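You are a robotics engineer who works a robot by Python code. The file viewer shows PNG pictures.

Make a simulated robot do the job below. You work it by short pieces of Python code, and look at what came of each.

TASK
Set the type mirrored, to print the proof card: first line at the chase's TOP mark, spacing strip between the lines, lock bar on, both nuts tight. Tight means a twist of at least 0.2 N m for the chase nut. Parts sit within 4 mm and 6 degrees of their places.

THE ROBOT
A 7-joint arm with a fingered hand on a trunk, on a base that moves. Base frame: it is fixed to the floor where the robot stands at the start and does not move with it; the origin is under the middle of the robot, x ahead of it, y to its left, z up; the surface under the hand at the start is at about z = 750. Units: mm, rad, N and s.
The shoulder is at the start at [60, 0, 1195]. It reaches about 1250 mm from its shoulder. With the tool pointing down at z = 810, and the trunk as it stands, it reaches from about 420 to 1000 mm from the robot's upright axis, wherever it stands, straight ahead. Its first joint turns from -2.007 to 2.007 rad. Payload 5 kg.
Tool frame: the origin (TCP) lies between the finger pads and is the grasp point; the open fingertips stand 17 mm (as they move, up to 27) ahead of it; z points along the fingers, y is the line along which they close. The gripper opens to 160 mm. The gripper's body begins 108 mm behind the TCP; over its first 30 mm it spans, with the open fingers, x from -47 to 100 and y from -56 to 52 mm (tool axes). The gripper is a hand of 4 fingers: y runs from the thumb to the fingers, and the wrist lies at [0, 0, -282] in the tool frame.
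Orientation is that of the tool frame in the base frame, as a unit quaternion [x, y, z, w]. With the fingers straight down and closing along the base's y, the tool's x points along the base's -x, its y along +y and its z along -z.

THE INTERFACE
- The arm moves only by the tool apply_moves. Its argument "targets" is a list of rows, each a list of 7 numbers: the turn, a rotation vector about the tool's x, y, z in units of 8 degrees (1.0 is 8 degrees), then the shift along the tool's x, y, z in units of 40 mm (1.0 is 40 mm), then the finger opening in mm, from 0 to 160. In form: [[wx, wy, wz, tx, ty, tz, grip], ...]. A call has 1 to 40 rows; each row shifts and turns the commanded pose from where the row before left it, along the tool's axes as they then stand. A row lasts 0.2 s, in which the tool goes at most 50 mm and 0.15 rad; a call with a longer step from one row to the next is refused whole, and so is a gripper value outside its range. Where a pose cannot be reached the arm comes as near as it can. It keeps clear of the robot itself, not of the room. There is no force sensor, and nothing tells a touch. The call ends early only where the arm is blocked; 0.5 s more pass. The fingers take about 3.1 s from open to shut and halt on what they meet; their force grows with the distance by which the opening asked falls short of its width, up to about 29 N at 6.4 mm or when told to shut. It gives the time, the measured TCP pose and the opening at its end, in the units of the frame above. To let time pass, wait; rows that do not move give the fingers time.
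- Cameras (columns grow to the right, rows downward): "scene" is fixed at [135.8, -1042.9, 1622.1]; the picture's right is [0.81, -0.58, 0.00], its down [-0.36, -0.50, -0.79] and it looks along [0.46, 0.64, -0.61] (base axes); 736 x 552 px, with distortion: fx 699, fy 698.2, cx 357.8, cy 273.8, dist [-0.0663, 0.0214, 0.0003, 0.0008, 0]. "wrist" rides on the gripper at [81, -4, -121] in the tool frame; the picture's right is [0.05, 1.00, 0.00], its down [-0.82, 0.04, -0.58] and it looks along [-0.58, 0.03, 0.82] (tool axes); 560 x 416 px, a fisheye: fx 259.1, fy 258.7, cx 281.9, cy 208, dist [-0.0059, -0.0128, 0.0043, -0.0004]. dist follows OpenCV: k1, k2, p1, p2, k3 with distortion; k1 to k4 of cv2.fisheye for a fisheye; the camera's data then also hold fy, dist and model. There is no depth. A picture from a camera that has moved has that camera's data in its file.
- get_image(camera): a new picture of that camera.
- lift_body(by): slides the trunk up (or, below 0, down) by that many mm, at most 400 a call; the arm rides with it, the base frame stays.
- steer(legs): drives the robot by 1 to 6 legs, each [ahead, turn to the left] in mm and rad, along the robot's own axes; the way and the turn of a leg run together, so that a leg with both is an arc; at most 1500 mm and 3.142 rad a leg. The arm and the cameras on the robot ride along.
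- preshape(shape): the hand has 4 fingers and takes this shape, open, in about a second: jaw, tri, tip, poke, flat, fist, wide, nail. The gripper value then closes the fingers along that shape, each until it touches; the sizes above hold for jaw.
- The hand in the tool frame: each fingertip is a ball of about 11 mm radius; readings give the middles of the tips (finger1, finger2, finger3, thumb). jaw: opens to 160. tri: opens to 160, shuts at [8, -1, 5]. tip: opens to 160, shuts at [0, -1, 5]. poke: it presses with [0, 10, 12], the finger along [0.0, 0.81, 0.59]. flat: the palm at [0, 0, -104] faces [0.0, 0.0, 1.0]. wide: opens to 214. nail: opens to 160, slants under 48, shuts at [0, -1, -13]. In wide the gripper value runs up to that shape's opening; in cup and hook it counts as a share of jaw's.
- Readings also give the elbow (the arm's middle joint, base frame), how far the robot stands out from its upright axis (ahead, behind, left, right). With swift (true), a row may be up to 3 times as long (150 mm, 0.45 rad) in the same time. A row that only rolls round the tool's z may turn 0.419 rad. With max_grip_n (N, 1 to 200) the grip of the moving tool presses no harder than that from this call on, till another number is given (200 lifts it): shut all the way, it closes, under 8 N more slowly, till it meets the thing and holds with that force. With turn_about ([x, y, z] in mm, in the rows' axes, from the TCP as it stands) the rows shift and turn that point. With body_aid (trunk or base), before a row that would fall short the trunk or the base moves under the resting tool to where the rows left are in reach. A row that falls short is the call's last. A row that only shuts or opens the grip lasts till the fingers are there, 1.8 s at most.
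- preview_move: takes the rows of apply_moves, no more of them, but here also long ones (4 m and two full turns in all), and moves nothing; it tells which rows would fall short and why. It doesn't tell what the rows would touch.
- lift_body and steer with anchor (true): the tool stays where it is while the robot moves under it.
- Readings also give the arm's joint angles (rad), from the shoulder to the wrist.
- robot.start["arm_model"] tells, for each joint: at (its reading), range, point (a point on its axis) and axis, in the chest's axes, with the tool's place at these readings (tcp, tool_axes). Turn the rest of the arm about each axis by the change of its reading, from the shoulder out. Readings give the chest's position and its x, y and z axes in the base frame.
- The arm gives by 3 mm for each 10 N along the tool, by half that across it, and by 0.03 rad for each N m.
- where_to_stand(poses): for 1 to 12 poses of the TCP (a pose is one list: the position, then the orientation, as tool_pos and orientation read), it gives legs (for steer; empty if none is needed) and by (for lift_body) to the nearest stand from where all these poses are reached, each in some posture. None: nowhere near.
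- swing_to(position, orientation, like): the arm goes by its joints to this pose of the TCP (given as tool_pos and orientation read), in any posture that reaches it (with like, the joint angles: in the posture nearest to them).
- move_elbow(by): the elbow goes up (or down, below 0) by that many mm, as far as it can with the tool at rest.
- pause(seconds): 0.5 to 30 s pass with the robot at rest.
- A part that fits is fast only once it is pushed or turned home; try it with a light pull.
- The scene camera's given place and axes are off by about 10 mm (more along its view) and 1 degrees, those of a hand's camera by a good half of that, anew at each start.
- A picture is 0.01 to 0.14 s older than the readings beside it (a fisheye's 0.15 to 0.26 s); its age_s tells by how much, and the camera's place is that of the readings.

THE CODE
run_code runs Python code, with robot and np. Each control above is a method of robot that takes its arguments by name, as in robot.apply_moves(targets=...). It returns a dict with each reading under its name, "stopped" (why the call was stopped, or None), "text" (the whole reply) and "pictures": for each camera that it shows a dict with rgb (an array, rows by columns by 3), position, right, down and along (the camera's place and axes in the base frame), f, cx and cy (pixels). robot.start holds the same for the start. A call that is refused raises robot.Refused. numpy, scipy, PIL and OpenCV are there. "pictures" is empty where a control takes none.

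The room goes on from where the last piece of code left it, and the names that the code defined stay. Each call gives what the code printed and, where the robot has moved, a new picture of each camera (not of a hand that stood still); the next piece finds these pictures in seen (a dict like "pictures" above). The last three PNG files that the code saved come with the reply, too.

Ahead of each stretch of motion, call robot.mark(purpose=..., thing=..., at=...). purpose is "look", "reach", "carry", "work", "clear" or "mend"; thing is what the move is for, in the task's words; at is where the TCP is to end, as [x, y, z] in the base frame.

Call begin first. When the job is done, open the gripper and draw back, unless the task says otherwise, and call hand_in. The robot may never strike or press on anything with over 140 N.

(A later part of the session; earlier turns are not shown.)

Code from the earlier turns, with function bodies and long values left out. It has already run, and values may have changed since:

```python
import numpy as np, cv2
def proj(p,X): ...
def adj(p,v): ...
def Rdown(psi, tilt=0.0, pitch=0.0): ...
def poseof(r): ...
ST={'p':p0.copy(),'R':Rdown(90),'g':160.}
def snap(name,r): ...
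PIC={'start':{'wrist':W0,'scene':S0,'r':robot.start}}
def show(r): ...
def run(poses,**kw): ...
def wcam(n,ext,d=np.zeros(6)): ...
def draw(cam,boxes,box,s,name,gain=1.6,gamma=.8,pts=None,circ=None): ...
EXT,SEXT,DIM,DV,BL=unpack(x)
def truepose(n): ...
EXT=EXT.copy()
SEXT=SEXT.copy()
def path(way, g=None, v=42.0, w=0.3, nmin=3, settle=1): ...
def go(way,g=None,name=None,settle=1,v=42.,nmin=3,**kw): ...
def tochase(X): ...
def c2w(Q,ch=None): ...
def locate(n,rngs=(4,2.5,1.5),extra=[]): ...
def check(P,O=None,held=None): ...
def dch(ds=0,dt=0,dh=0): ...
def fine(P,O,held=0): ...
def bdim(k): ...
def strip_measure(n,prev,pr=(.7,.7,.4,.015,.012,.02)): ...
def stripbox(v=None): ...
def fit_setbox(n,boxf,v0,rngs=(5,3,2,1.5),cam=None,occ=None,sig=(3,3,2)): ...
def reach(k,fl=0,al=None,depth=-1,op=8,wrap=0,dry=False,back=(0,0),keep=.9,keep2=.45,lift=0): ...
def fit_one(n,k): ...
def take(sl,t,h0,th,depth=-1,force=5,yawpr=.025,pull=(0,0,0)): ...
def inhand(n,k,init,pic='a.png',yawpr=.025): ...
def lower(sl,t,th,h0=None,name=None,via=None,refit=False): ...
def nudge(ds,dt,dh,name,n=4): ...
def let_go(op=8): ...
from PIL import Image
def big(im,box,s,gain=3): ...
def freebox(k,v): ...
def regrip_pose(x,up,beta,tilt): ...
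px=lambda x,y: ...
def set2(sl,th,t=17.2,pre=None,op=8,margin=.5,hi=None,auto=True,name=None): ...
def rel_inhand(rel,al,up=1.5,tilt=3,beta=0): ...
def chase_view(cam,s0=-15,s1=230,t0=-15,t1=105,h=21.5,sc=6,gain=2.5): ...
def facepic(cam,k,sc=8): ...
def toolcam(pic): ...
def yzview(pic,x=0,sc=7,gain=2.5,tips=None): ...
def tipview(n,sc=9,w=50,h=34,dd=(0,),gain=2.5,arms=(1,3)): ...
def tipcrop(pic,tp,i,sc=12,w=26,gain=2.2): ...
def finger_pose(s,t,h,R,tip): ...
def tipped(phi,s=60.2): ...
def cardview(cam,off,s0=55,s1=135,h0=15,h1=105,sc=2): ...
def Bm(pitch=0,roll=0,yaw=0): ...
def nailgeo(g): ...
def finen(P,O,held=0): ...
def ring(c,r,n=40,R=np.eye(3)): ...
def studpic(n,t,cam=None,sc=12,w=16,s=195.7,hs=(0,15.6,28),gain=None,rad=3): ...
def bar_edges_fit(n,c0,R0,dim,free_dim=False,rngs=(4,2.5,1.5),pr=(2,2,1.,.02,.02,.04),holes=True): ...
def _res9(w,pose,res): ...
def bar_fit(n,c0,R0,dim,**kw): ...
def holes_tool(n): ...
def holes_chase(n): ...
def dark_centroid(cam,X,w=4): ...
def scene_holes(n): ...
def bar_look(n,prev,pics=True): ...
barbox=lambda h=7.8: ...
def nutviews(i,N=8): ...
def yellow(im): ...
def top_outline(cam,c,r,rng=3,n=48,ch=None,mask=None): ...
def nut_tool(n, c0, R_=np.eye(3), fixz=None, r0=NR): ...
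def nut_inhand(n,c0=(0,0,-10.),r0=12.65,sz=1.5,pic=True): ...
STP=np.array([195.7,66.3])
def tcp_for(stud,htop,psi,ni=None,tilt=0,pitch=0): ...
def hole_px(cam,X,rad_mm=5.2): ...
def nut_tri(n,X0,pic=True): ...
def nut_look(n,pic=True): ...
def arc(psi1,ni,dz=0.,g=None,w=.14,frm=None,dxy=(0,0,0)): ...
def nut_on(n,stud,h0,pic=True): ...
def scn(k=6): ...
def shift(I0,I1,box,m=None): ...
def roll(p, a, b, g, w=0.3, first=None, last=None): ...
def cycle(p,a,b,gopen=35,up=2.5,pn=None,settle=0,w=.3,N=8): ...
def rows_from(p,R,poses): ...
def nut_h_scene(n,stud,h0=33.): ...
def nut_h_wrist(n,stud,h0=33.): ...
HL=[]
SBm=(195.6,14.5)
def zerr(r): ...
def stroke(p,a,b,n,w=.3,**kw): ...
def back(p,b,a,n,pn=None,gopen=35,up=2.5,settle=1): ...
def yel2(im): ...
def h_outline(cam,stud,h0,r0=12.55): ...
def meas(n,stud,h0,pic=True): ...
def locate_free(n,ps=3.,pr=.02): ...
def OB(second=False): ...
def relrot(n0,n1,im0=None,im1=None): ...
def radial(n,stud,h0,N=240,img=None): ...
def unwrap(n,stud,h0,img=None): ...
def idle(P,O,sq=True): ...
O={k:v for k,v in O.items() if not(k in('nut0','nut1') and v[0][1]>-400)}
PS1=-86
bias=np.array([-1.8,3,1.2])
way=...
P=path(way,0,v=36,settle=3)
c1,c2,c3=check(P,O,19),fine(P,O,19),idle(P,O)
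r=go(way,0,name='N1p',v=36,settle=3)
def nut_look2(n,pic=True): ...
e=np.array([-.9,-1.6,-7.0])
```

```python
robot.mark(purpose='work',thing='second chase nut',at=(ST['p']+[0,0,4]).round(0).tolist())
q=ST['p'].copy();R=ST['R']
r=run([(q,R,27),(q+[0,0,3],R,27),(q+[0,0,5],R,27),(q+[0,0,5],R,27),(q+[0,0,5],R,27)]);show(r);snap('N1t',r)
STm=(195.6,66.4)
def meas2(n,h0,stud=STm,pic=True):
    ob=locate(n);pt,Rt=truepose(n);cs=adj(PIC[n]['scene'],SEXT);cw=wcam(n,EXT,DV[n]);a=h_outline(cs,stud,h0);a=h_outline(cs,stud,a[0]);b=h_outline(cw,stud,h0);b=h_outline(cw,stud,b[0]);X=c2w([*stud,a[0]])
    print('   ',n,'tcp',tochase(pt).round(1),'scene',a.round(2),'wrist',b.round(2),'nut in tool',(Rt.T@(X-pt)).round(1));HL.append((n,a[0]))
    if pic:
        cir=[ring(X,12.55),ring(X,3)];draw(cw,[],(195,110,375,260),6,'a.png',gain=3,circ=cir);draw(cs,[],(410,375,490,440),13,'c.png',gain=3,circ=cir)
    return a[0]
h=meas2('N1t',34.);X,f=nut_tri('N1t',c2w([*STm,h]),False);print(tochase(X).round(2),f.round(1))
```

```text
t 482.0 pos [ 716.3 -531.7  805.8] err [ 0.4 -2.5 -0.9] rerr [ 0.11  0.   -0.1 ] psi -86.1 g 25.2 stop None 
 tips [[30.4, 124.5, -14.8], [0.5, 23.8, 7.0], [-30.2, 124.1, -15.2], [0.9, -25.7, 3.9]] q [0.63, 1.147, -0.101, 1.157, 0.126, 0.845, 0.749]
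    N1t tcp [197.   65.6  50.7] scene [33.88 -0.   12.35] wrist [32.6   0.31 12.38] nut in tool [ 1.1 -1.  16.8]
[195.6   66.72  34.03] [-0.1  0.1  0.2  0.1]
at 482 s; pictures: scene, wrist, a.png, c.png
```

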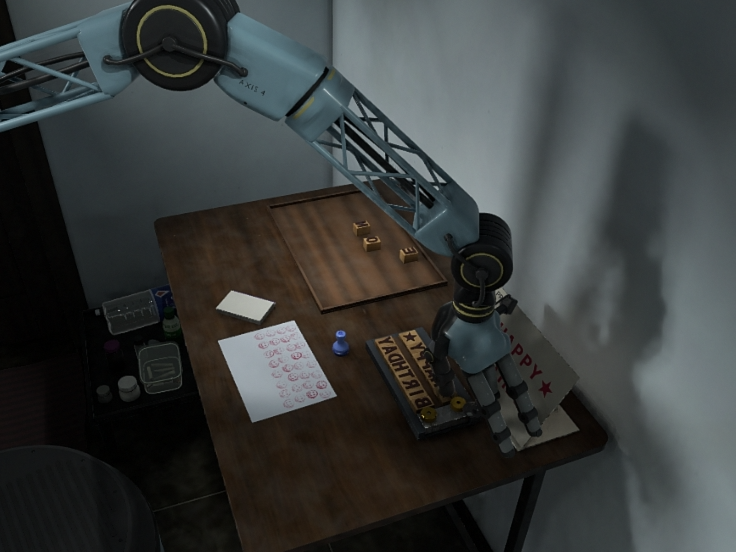

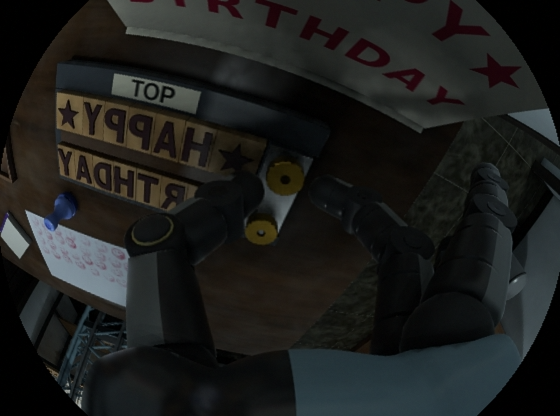

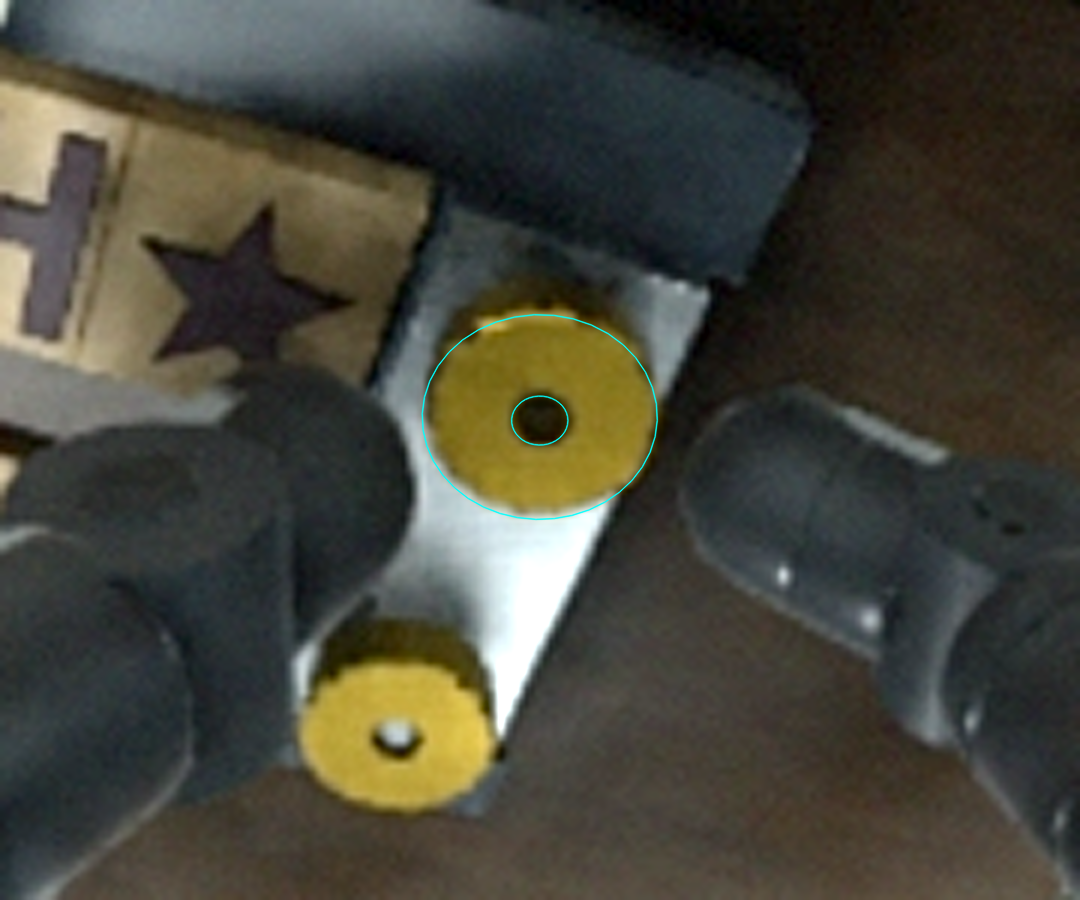

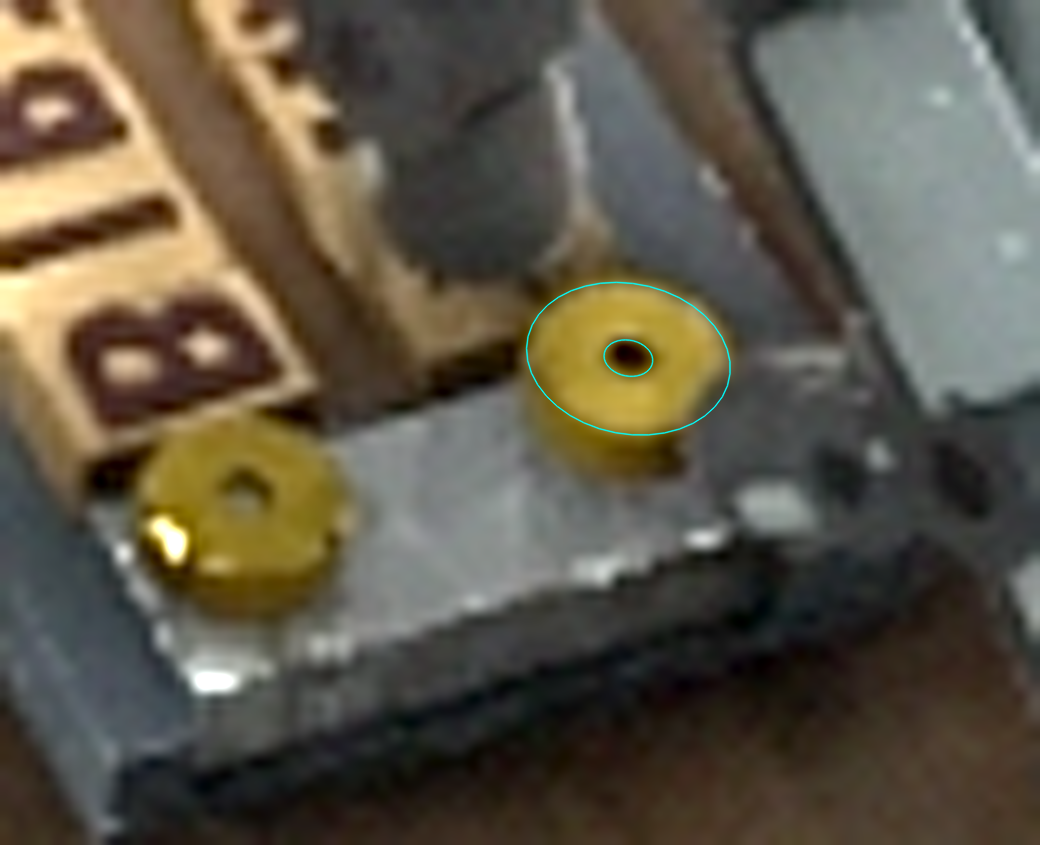

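```python
R=ST['R'];q=ST['p']+R@np.array([1.1,.8,0]);GP=8
P=[(q,R,GP)]*2+[(q+[0,0,-z],R,GP) for z in(1.5,3.3,4.8,4.8,4.8,4.8)]
r=run(P,max_grip_n=200);show(r);snap('N1u',r);h=meas2('N1u',34.)
```

```text
t 484.1 pos [ 716.  -533.4  804. ] err [-1.  -3.4  2.1] rerr [ 0.   -0.11 -0.22] psi -86.2 g 10.9 stop None 
 tips [[30.4, 103.9, -0.3], [0.4, 11.3, 4.6], [-29.4, 101.8, 0.9], [-0.4, -13.8, 2.8]] q [0.628, 1.15, -0.101, 1.15, 0.126, 0.845, 0.75]
    N1u tcp [198.   66.7  49.8] scene [27.91 -2.43 12.43] wrist [32.46 -0.06 12.88] nut in tool [ 0.4 -2.4 21.9]
at 484 s; pictures: scene, wrist, a.png, c.png
```

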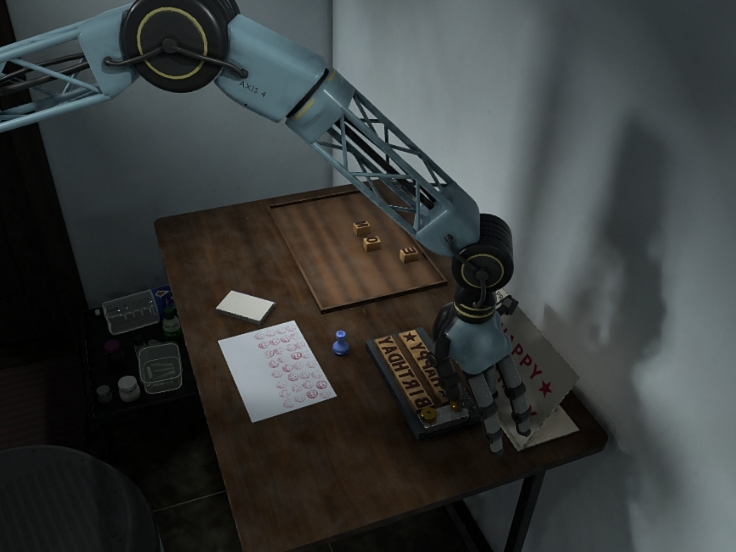

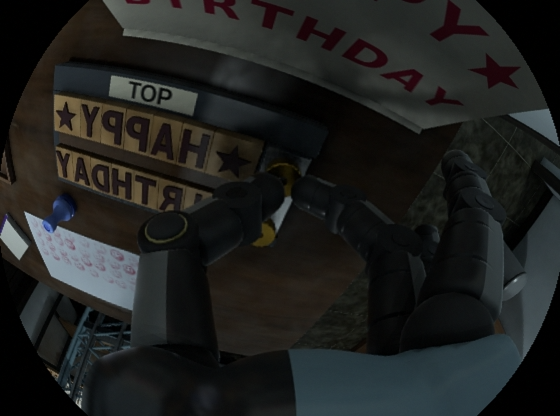

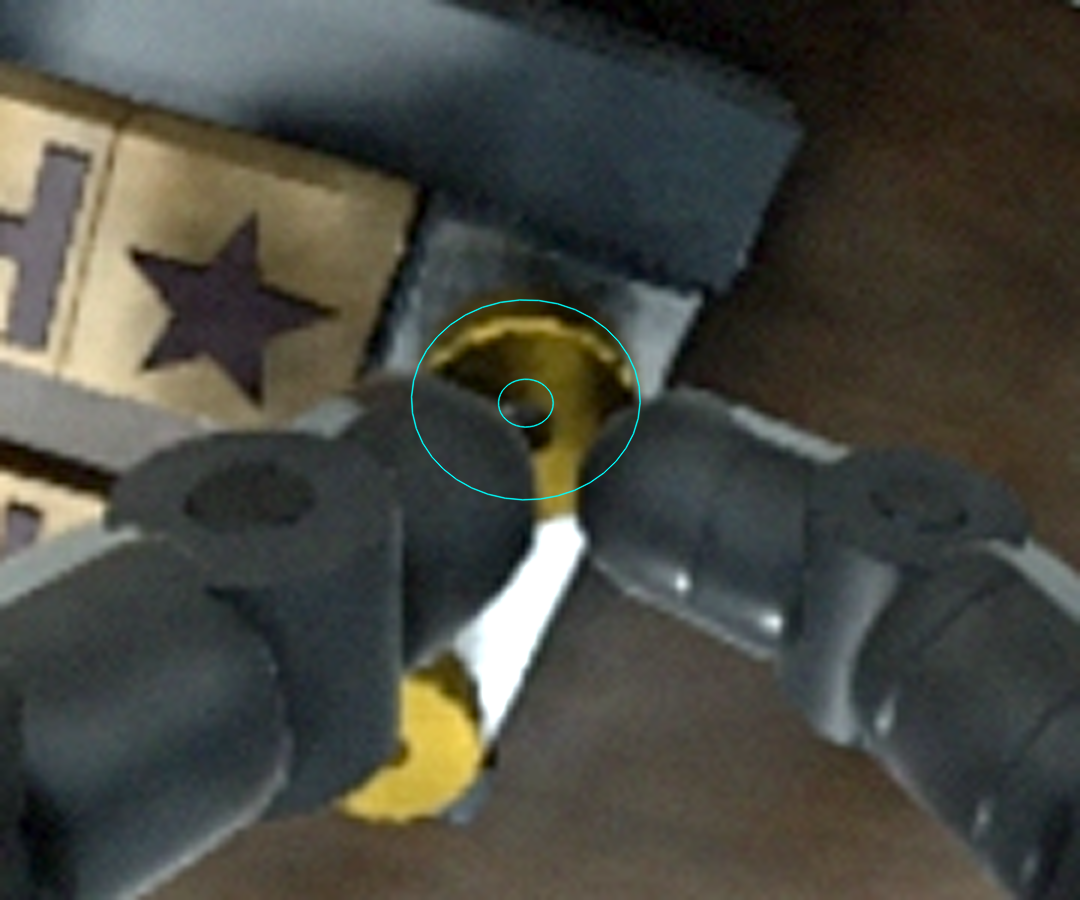

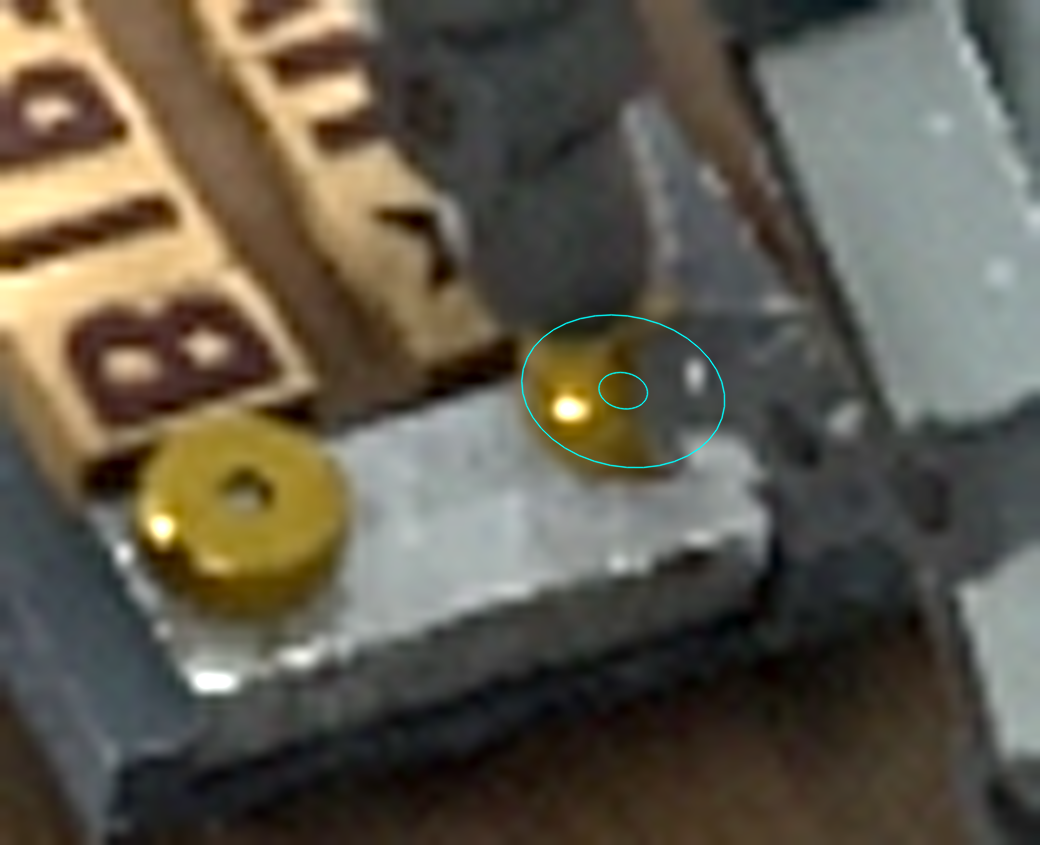

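```python
PV=np.array([.2,-2.2,0])
def run_about(seq,c=None,**kw):
    # seq: list of (pivot position, psi, grip); the pivot c rides with the tool
    c=PV if c is None else c;a0=ST['p']+ST['R']@c
    rows=rows_from(a0,ST['R'],[(np.array(a,float),Rdown(ps),g) for a,ps,g in seq])
    r=robot.apply_moves(targets=rows,turn_about=[float(v) for v in c],**kw)
    if r['stopped']: print('STOPPED',r['text']);ST['p'],ST['R']=poseof(r);ST['ang']=np.array([seq[-1][1],0,0.]);ST['g']=seq[-1][2];return r
    a,ps,g=seq[-1];ST['R']=Rdown(ps);ST['p']=np.array(a,float)-ST['R']@c;ST['g']=g;ST['ang']=np.array([ps,0,0.]);return r
def sweep(a,b,w=.3):
    n=int(np.ceil(abs(np.radians(b-a))/w+1.2));sp=np.minimum(1,np.minimum(np.arange(n)+.75,np.arange(n)[::-1]+.75)/1.8);return a+(b-a)*np.cumsum(sp)/sp.sum()
AX=ST['p']+ST['R']@PV;A1,B1_=-86,-246
def rep(n,r): print(n,'t',r['time_s'],'err',(poseof(r)[0]-ST['p']).round(1),'rerr',zerr(r).round(2),'g',r['grip_width'],'tips',r['fingertips'][1],r['fingertips'][3],'idle',r['fingertips'][0][1],'q',r['joint angles'],r['stopped'])
try: r=run_about([(AX,ps,GP) for ps in sweep(A1,B1_)]+[(AX,B1_,GP)]);WROLL=.3
except robot.Refused as e:
    print('refused',e);r=run_about([(AX,ps,GP) for ps in sweep(A1,B1_,.14)]+[(AX,B1_,GP)]);WROLL=.14
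rep('N1s1',r);snap('N1s1',r);locate('N1s1');print(tochase(truepose('N1s1')[0]).round(1),r['elbow'])
Image.fromarray(big(PIC['N1s1']['wrist']['rgb'],(195,110,375,260),6,3)).save('a.png');Image.fromarray(big(PIC['N1s1']['scene']['rgb'],(390,360,500,445),10,3)).save('c.png')
```

```text
N1s1 t 487.6 err [-1.8 -2.3  2.9] rerr [ 0.05 -0.22  0.13] g 10.1 tips [0.4, 10.5, 4.3] [-0.4, -13.8, 2.8] idle 95.1 q [0.145, 1.518, -1.253, 1.171, 1.396, 1.3, 3.005] None
[195.2  61.4  49. ] [550.2, -114.2, 1202.4]
at 488 s; pictures: scene, wrist, a.png, c.png
```

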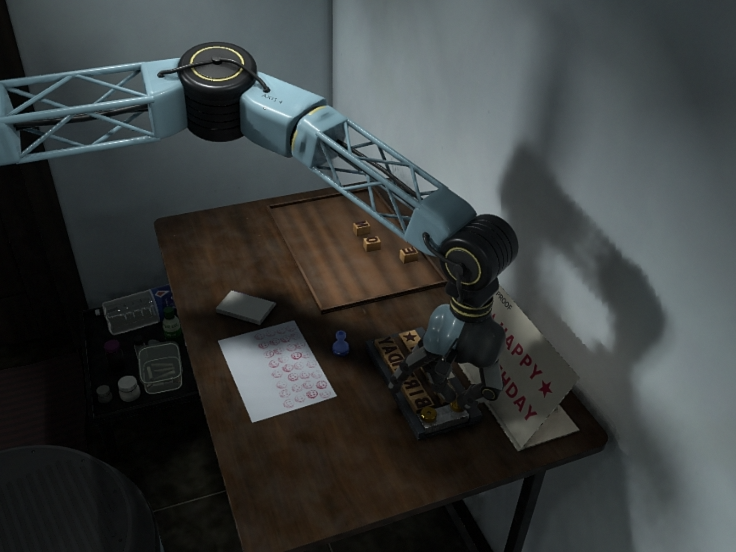

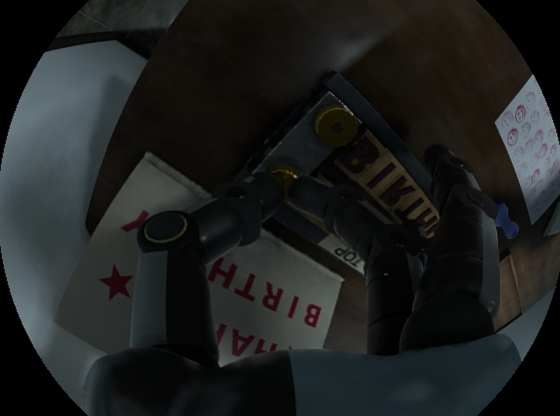

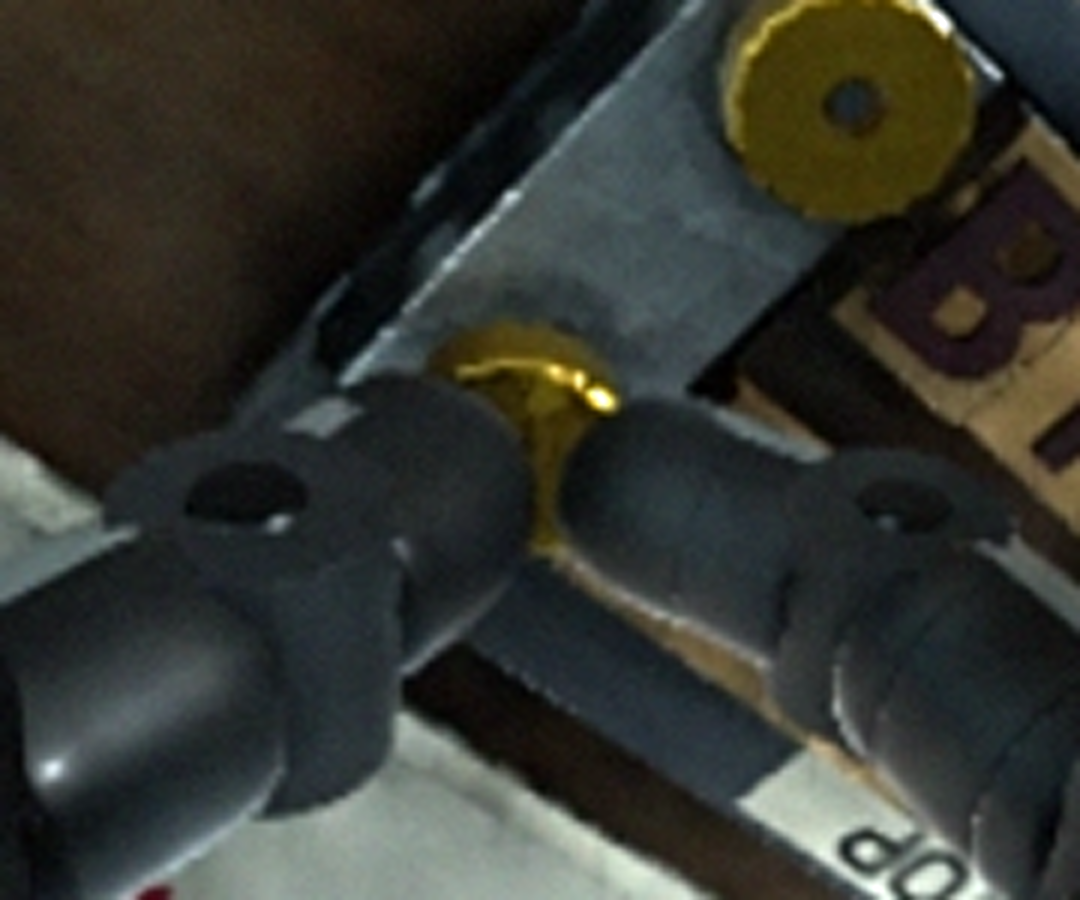

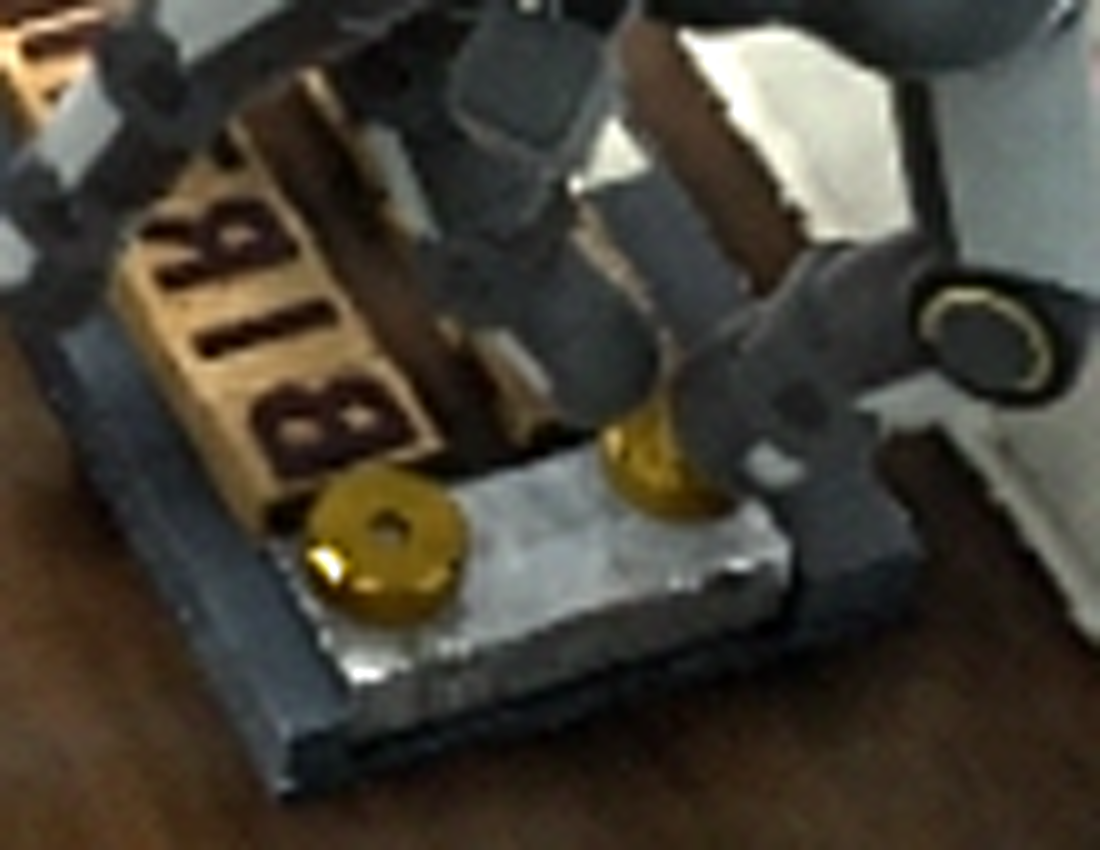

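```python
def back1(ax,b,a,up=7.5,go_=17,end=None,settle=2):
    sw=sweep(b,a,.32);U=ax+[0,0,up]
    seq=[(ax+[0,0,4.],b,GP),(ax+[0,0,4.],b,go_)]+[(U,ps,go_) for ps in sw[:-1]]+[(U if end is None else end,sw[-1],go_)]
    return run_about(seq+[seq[-1]]*settle)
r=back1(AX,B1_,A1);rep('N1b1',r);snap('N1b1',r);print(r['elbow']);h=meas2('N1b1',33.5)
```

```text
N1b1 t 491.2 err [-0.4 -3.3 -1.7] rerr [0.22 0.24 0.24] g 15.1 tips [-0.3, 19.6, 7.5] [1.1, -21.0, 3.9] idle 124.7 q [0.188, 1.447, -1.121, 1.148, 1.253, 1.225, 0.244] None
[543.9, -129.4, 1235.6]
    N1b1 tcp [197.   66.8  53.3] scene [33.12  0.18 12.89] wrist [31.79  0.3  12.46] nut in tool [ 0.1 -1.3 20.2]
at 491 s; pictures: scene, wrist, a.png, c.png
```

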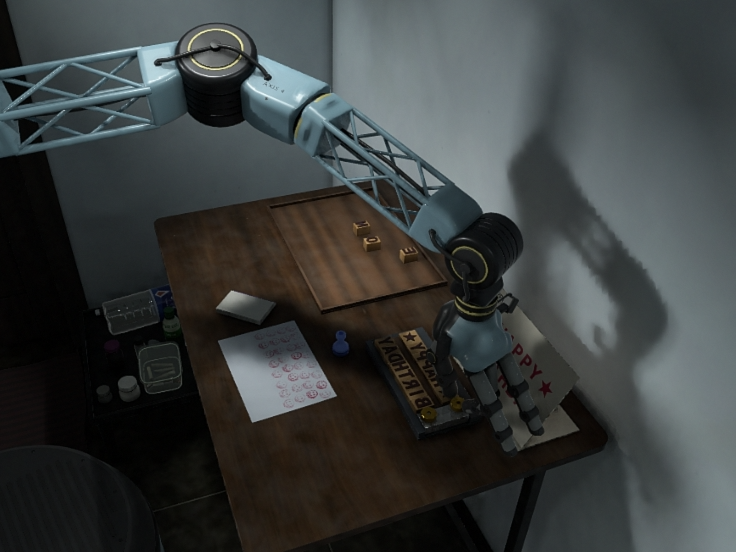

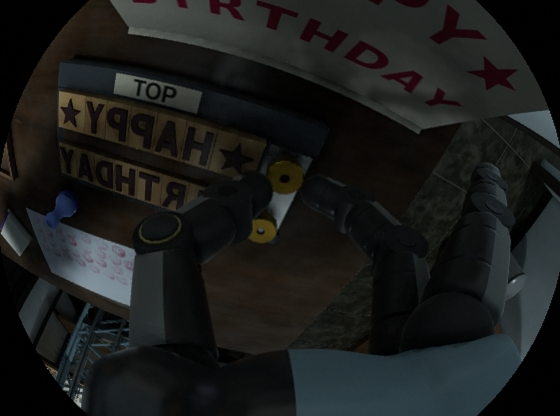

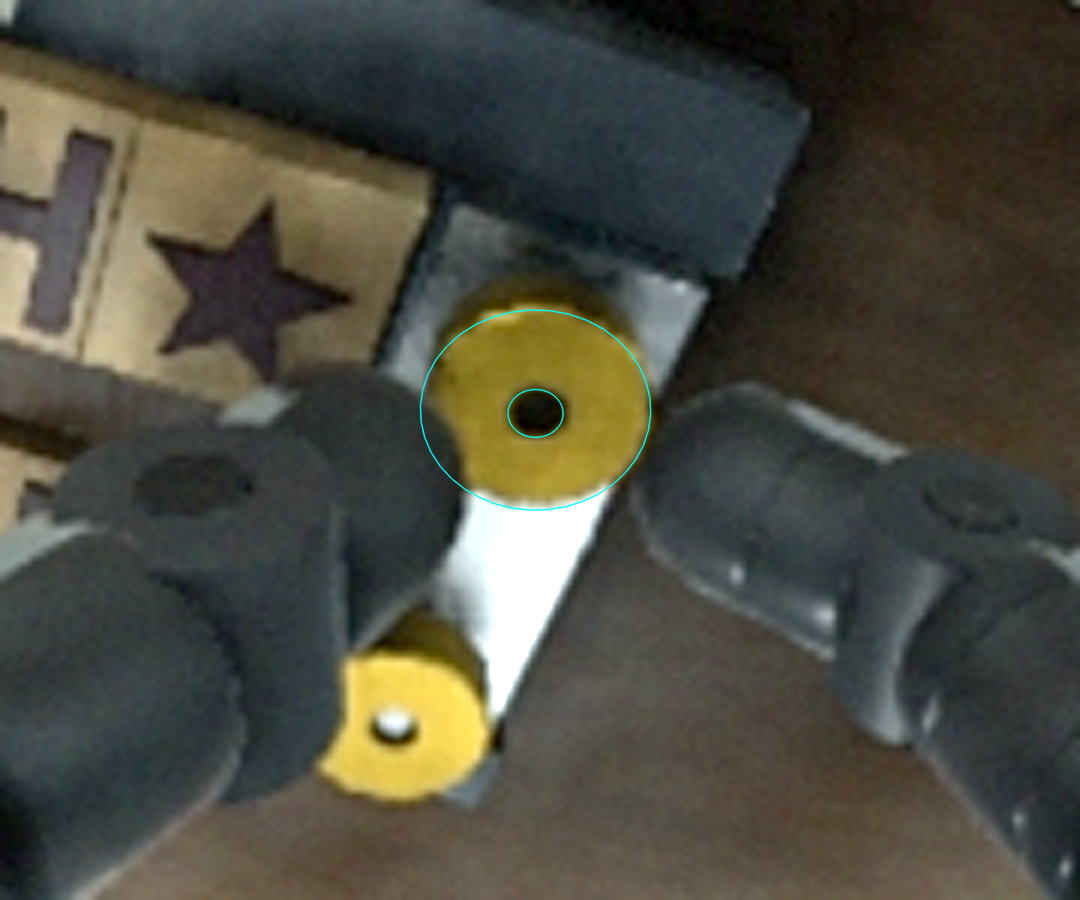

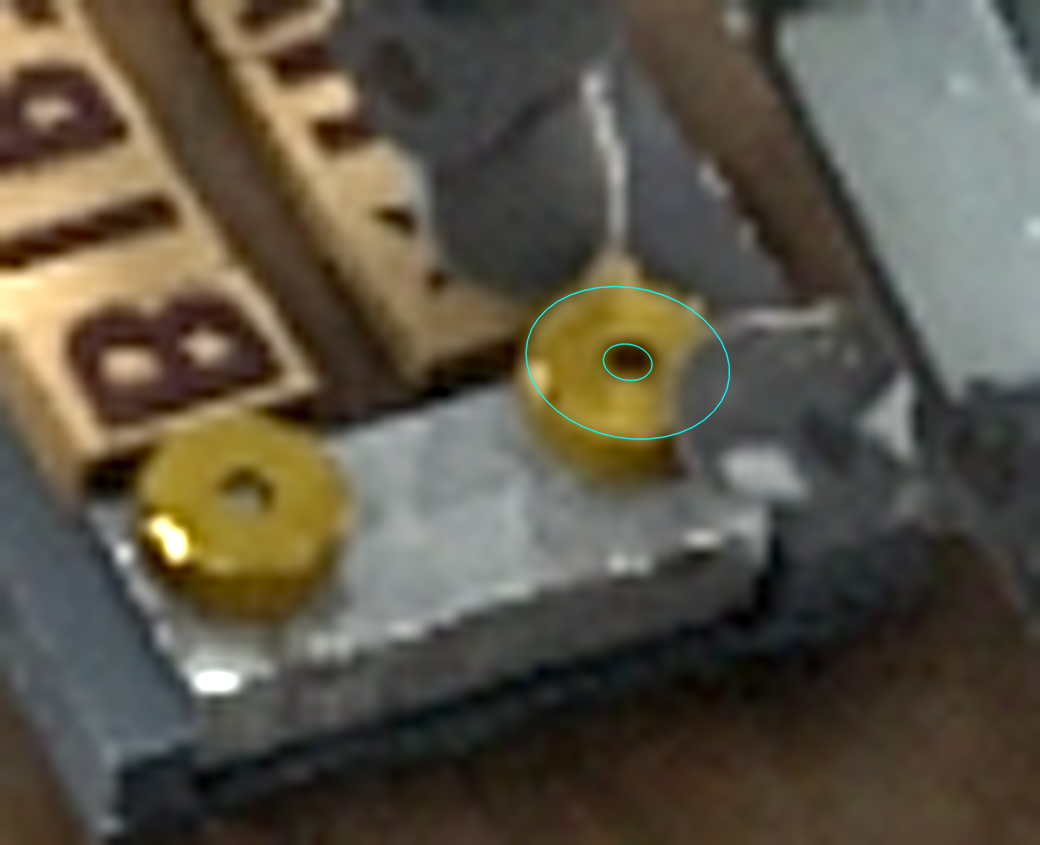

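```python
def stroke1(ax,a,b,w=.3,settle=0):
    seq=[(ax+[0,0,5.],a,GP),(ax+[0,0,2.],a,GP),(ax,a,GP),(ax,a,GP)]+[(ax,ps,GP) for ps in sweep(a,b,w)]
    return run_about(seq+[seq[-1]]*settle)
AX=AX+dch(.3,.6,0);K=2
for k in range(4):
    AX=AX-[0,0,.42];r=stroke1(AX,A1,B1_);rep('N1s%d'%K,r);snap('N1s%d'%K,r)
    if r['stopped']: break
    r=back1(AX,B1_,A1);snap('N1b%d'%K,r);h=meas2('N1b%d'%K,h-.44);print('      hole h',round(nut_h_scene('N1b%d'%K,STm,h)[0],2));K+=1
Image.fromarray(np.hstack([big(PIC['N1s%d'%j]['wrist']['rgb'],(245,150,325,230),4,3) for j in range(K-4,K)])).save('b.png')
```

```text
N1s2 t 494.7 err [ 0.9 -2.3  3.4] rerr [-0.2  -0.16  0.13] g 9.0 tips [0.0, 11.9, 5.3] [0.3, -14.2, 2.8] idle 96.4 q [0.138, 1.525, -1.283, 1.169, 1.412, 1.321, 3.011] None
    N1b2 tcp [196.8  67.3  53. ] scene [33.05  0.58 12.65] wrist [31.55 -0.01 12.54] nut in tool [-0.5 -1.4 20. ]
      hole h 33.43
N1s3 t 501.5 err [ 1.2 -1.   1.3] rerr [-0.09 -0.14  0.13] g 10.3 tips [-0.5, 10.9, 5.0] [0.4, -13.7, 2.6] idle 93.7 q [0.143, 1.497, -1.255, 1.171, 1.375, 1.309, 3.014] None
    N1b3 tcp [197.7  67.2  52.1] scene [32.02 -0.21 13.21] wrist [31.34 -0.13 12.55] nut in tool [-0.1 -2.2 20.1]
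      hole h 33.21
N1s4 t 508.6 err [ 0.8 -0.9  2.6] rerr [ 0.05 -0.22  0.13] g 10.6 tips [0.0, 12.1, 4.5] [0.8, -14.0, 2.5] idle 93.9 q [0.138, 1.52, -1.288, 1.173, 1.414, 1.33, 3.005] None
    N1b4 tcp [196.7  68.2  52.4] scene [31.78 -0.57 13.04] wrist [31.29  0.22 12.51] nut in tool [-1.4 -1.6 20.6]
      hole h 32.54
N1s5 t 515.2 err [ 1.1 -1.9  2.4] rerr [0.09 0.14 0.37] g 10.7 tips [-0.2, 10.6, 3.9] [0.3, -14.4, 2.5] idle 102.3 q [0.148, 1.487, -1.23, 1.168, 1.351, 1.295, 3.018] None
    N1b5 tcp [196.4  67.6  52.3] scene [31.61  2.05 13.2 ] wrist [30.6   0.7  12.39] nut in tool [-0.9 -1.1 20.6]
      hole h 32.3
at 518 s; pictures: scene, wrist, a.png, c.png, b.png
```

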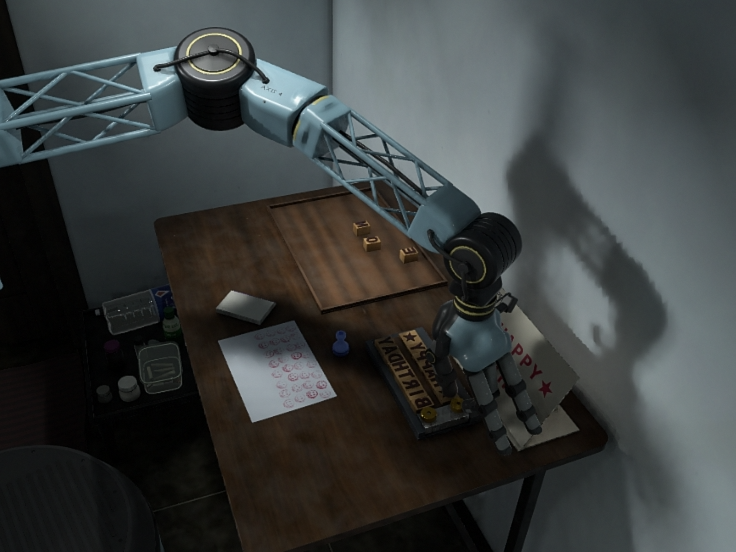

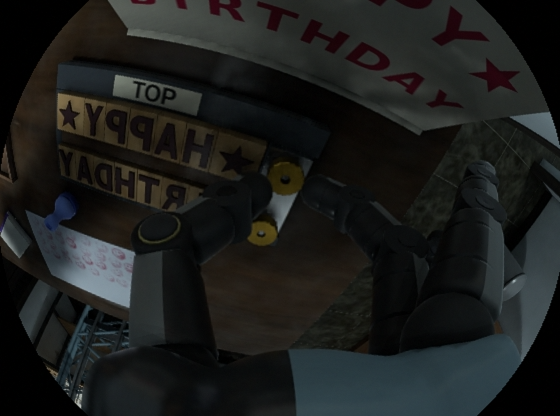

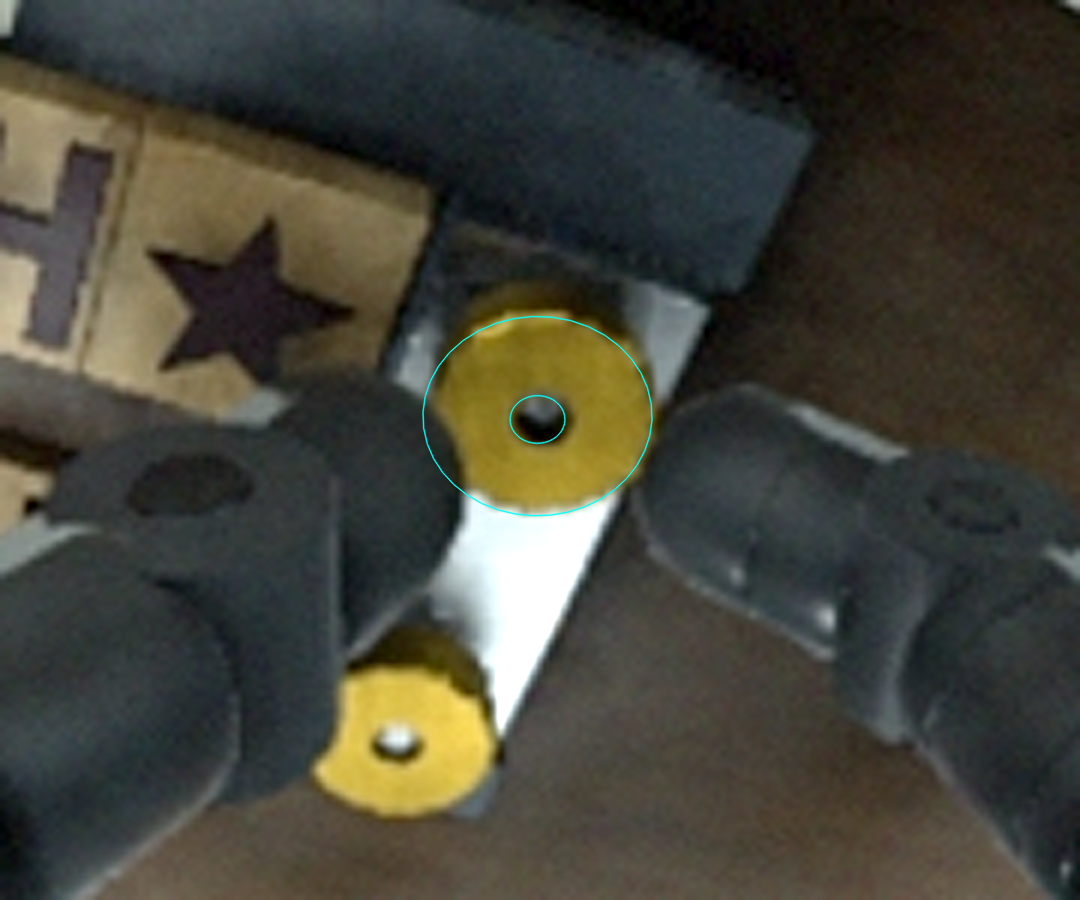

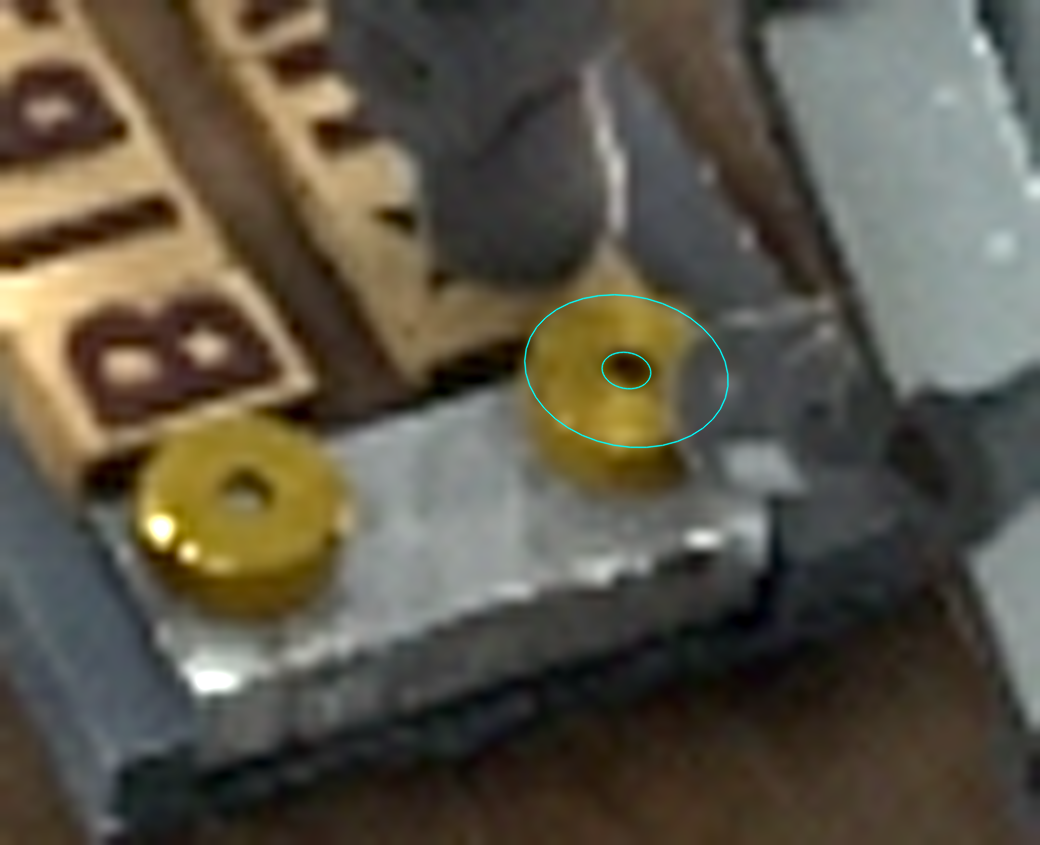

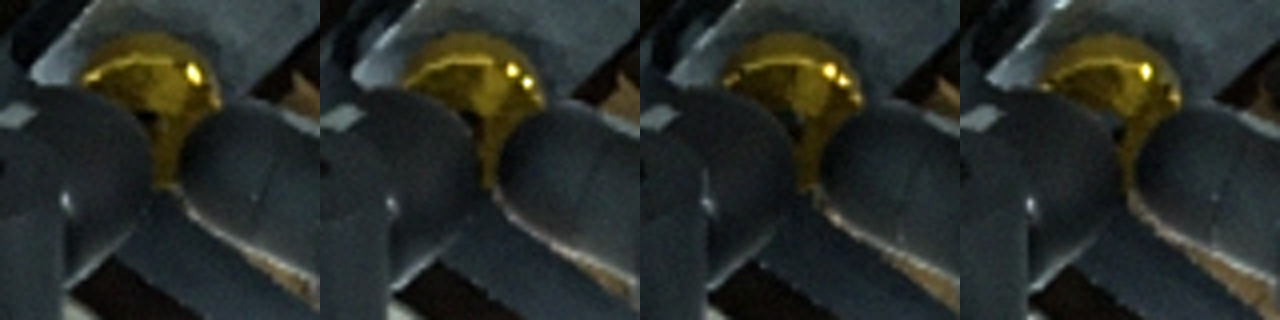

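```python
AX=AX+dch(0,-.3,0)
for k in range(5):
    AX=AX-[0,0,.42];r=stroke1(AX,A1,B1_);rep('N1s%d'%K,r);snap('N1s%d'%K,r)
    if r['stopped']: break
    r=back1(AX,B1_,A1);snap('N1b%d'%K,r);h=meas2('N1b%d'%K,32.0-.42*(K-5));K+=1
def holes(n):
    cw=wcam(n,EXT,DV[n]);o=[]
    for st in(STm,SBm):
        u,v=proj(cw,c2w([*st,30.])[None])[0].round().astype(int);o.append(big(cw['rgb'],(u-10,v-10,u+10,v+10),10,3))
    return np.vstack(o)
Image.fromarray(np.hstack([holes('N1b%d'%j) for j in range(K-6,K)])).save('b.png')
```

```text
N1s6 t 521.9 err [ 1.9 -1.1  2.2] rerr [-0.02  0.11  0.49] g 11.3 tips [0.0, 12.1, 3.3] [-0.1, -15.2, 2.0] idle 96.9 q [0.136, 1.518, -1.286, 1.171, 1.408, 1.33, 3.005] None
    N1b6 tcp [196.6  67.5  52. ] scene [30.95  0.   12.65] wrist [30.23  0.33 12.4 ] nut in tool [-0.7 -1.3 21. ]
N1s7 t 528.9 err [ 0.6 -0.6  1.6] rerr [ 0.07 -0.34  0.35] g 11.2 tips [-0.3, 11.2, 3.6] [-0.1, -13.6, 1.2] idle 95.9 q [0.136, 1.531, -1.29, 1.171, 1.426, 1.328, 3.002] None
    N1b7 tcp [196.3  67.1  50. ] scene [30.23 -0.09 13.13] wrist [29.28  0.05 12.35] nut in tool [-0.4 -0.8 19.8]
N1s8 t 535.7 err [ 1.3 -1.6  1.9] rerr [ 0.14 -0.09  0.35] g 10.6 tips [-0.2, 11.0, 4.8] [0.3, -15.1, 1.6] idle 94.5 q [0.14, 1.541, -1.292, 1.164, 1.433, 1.33, 3.007] None
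    N1b8 tcp [196.7  66.7  50.7] scene [29.74 -0.26 12.94] wrist [29.78  0.2  12.42] nut in tool [ 0.1 -1.2 20.9]
N1s9 t 542.7 err [ 0.9 -1.   2.6] rerr [-0.05  0.22  0.24] g 9.1 tips [-0.1, 11.3, 4.8] [-0.6, -14.1, 1.5] idle 98.3 q [0.141, 1.543, -1.288, 1.161, 1.428, 1.325, 3.011] None
    N1b9 tcp [196.1  67.   49.8] scene [29.98  0.57 12.46] wrist [28.68  0.01 12.27] nut in tool [-0.4 -0.7 19.9]
N1s10 t 549.5 err [-0.1 -2.1  2.9] rerr [ 0.05 -0.22  0.13] g 11.0 tips [-0.9, 11.5, 5.1] [0.1, -13.0, 2.0] idle 94.9 q [0.14, 1.527, -1.272, 1.173, 1.415, 1.312, 3.002] None
    N1b10 tcp [196.9  66.6  49.6] scene [29.55  1.36 12.46] wrist [28.   -0.16 12.44] nut in tool [ 0.2 -1.2 20.1]
at 553 s; pictures: scene, wrist, a.png, c.png, b.png
```

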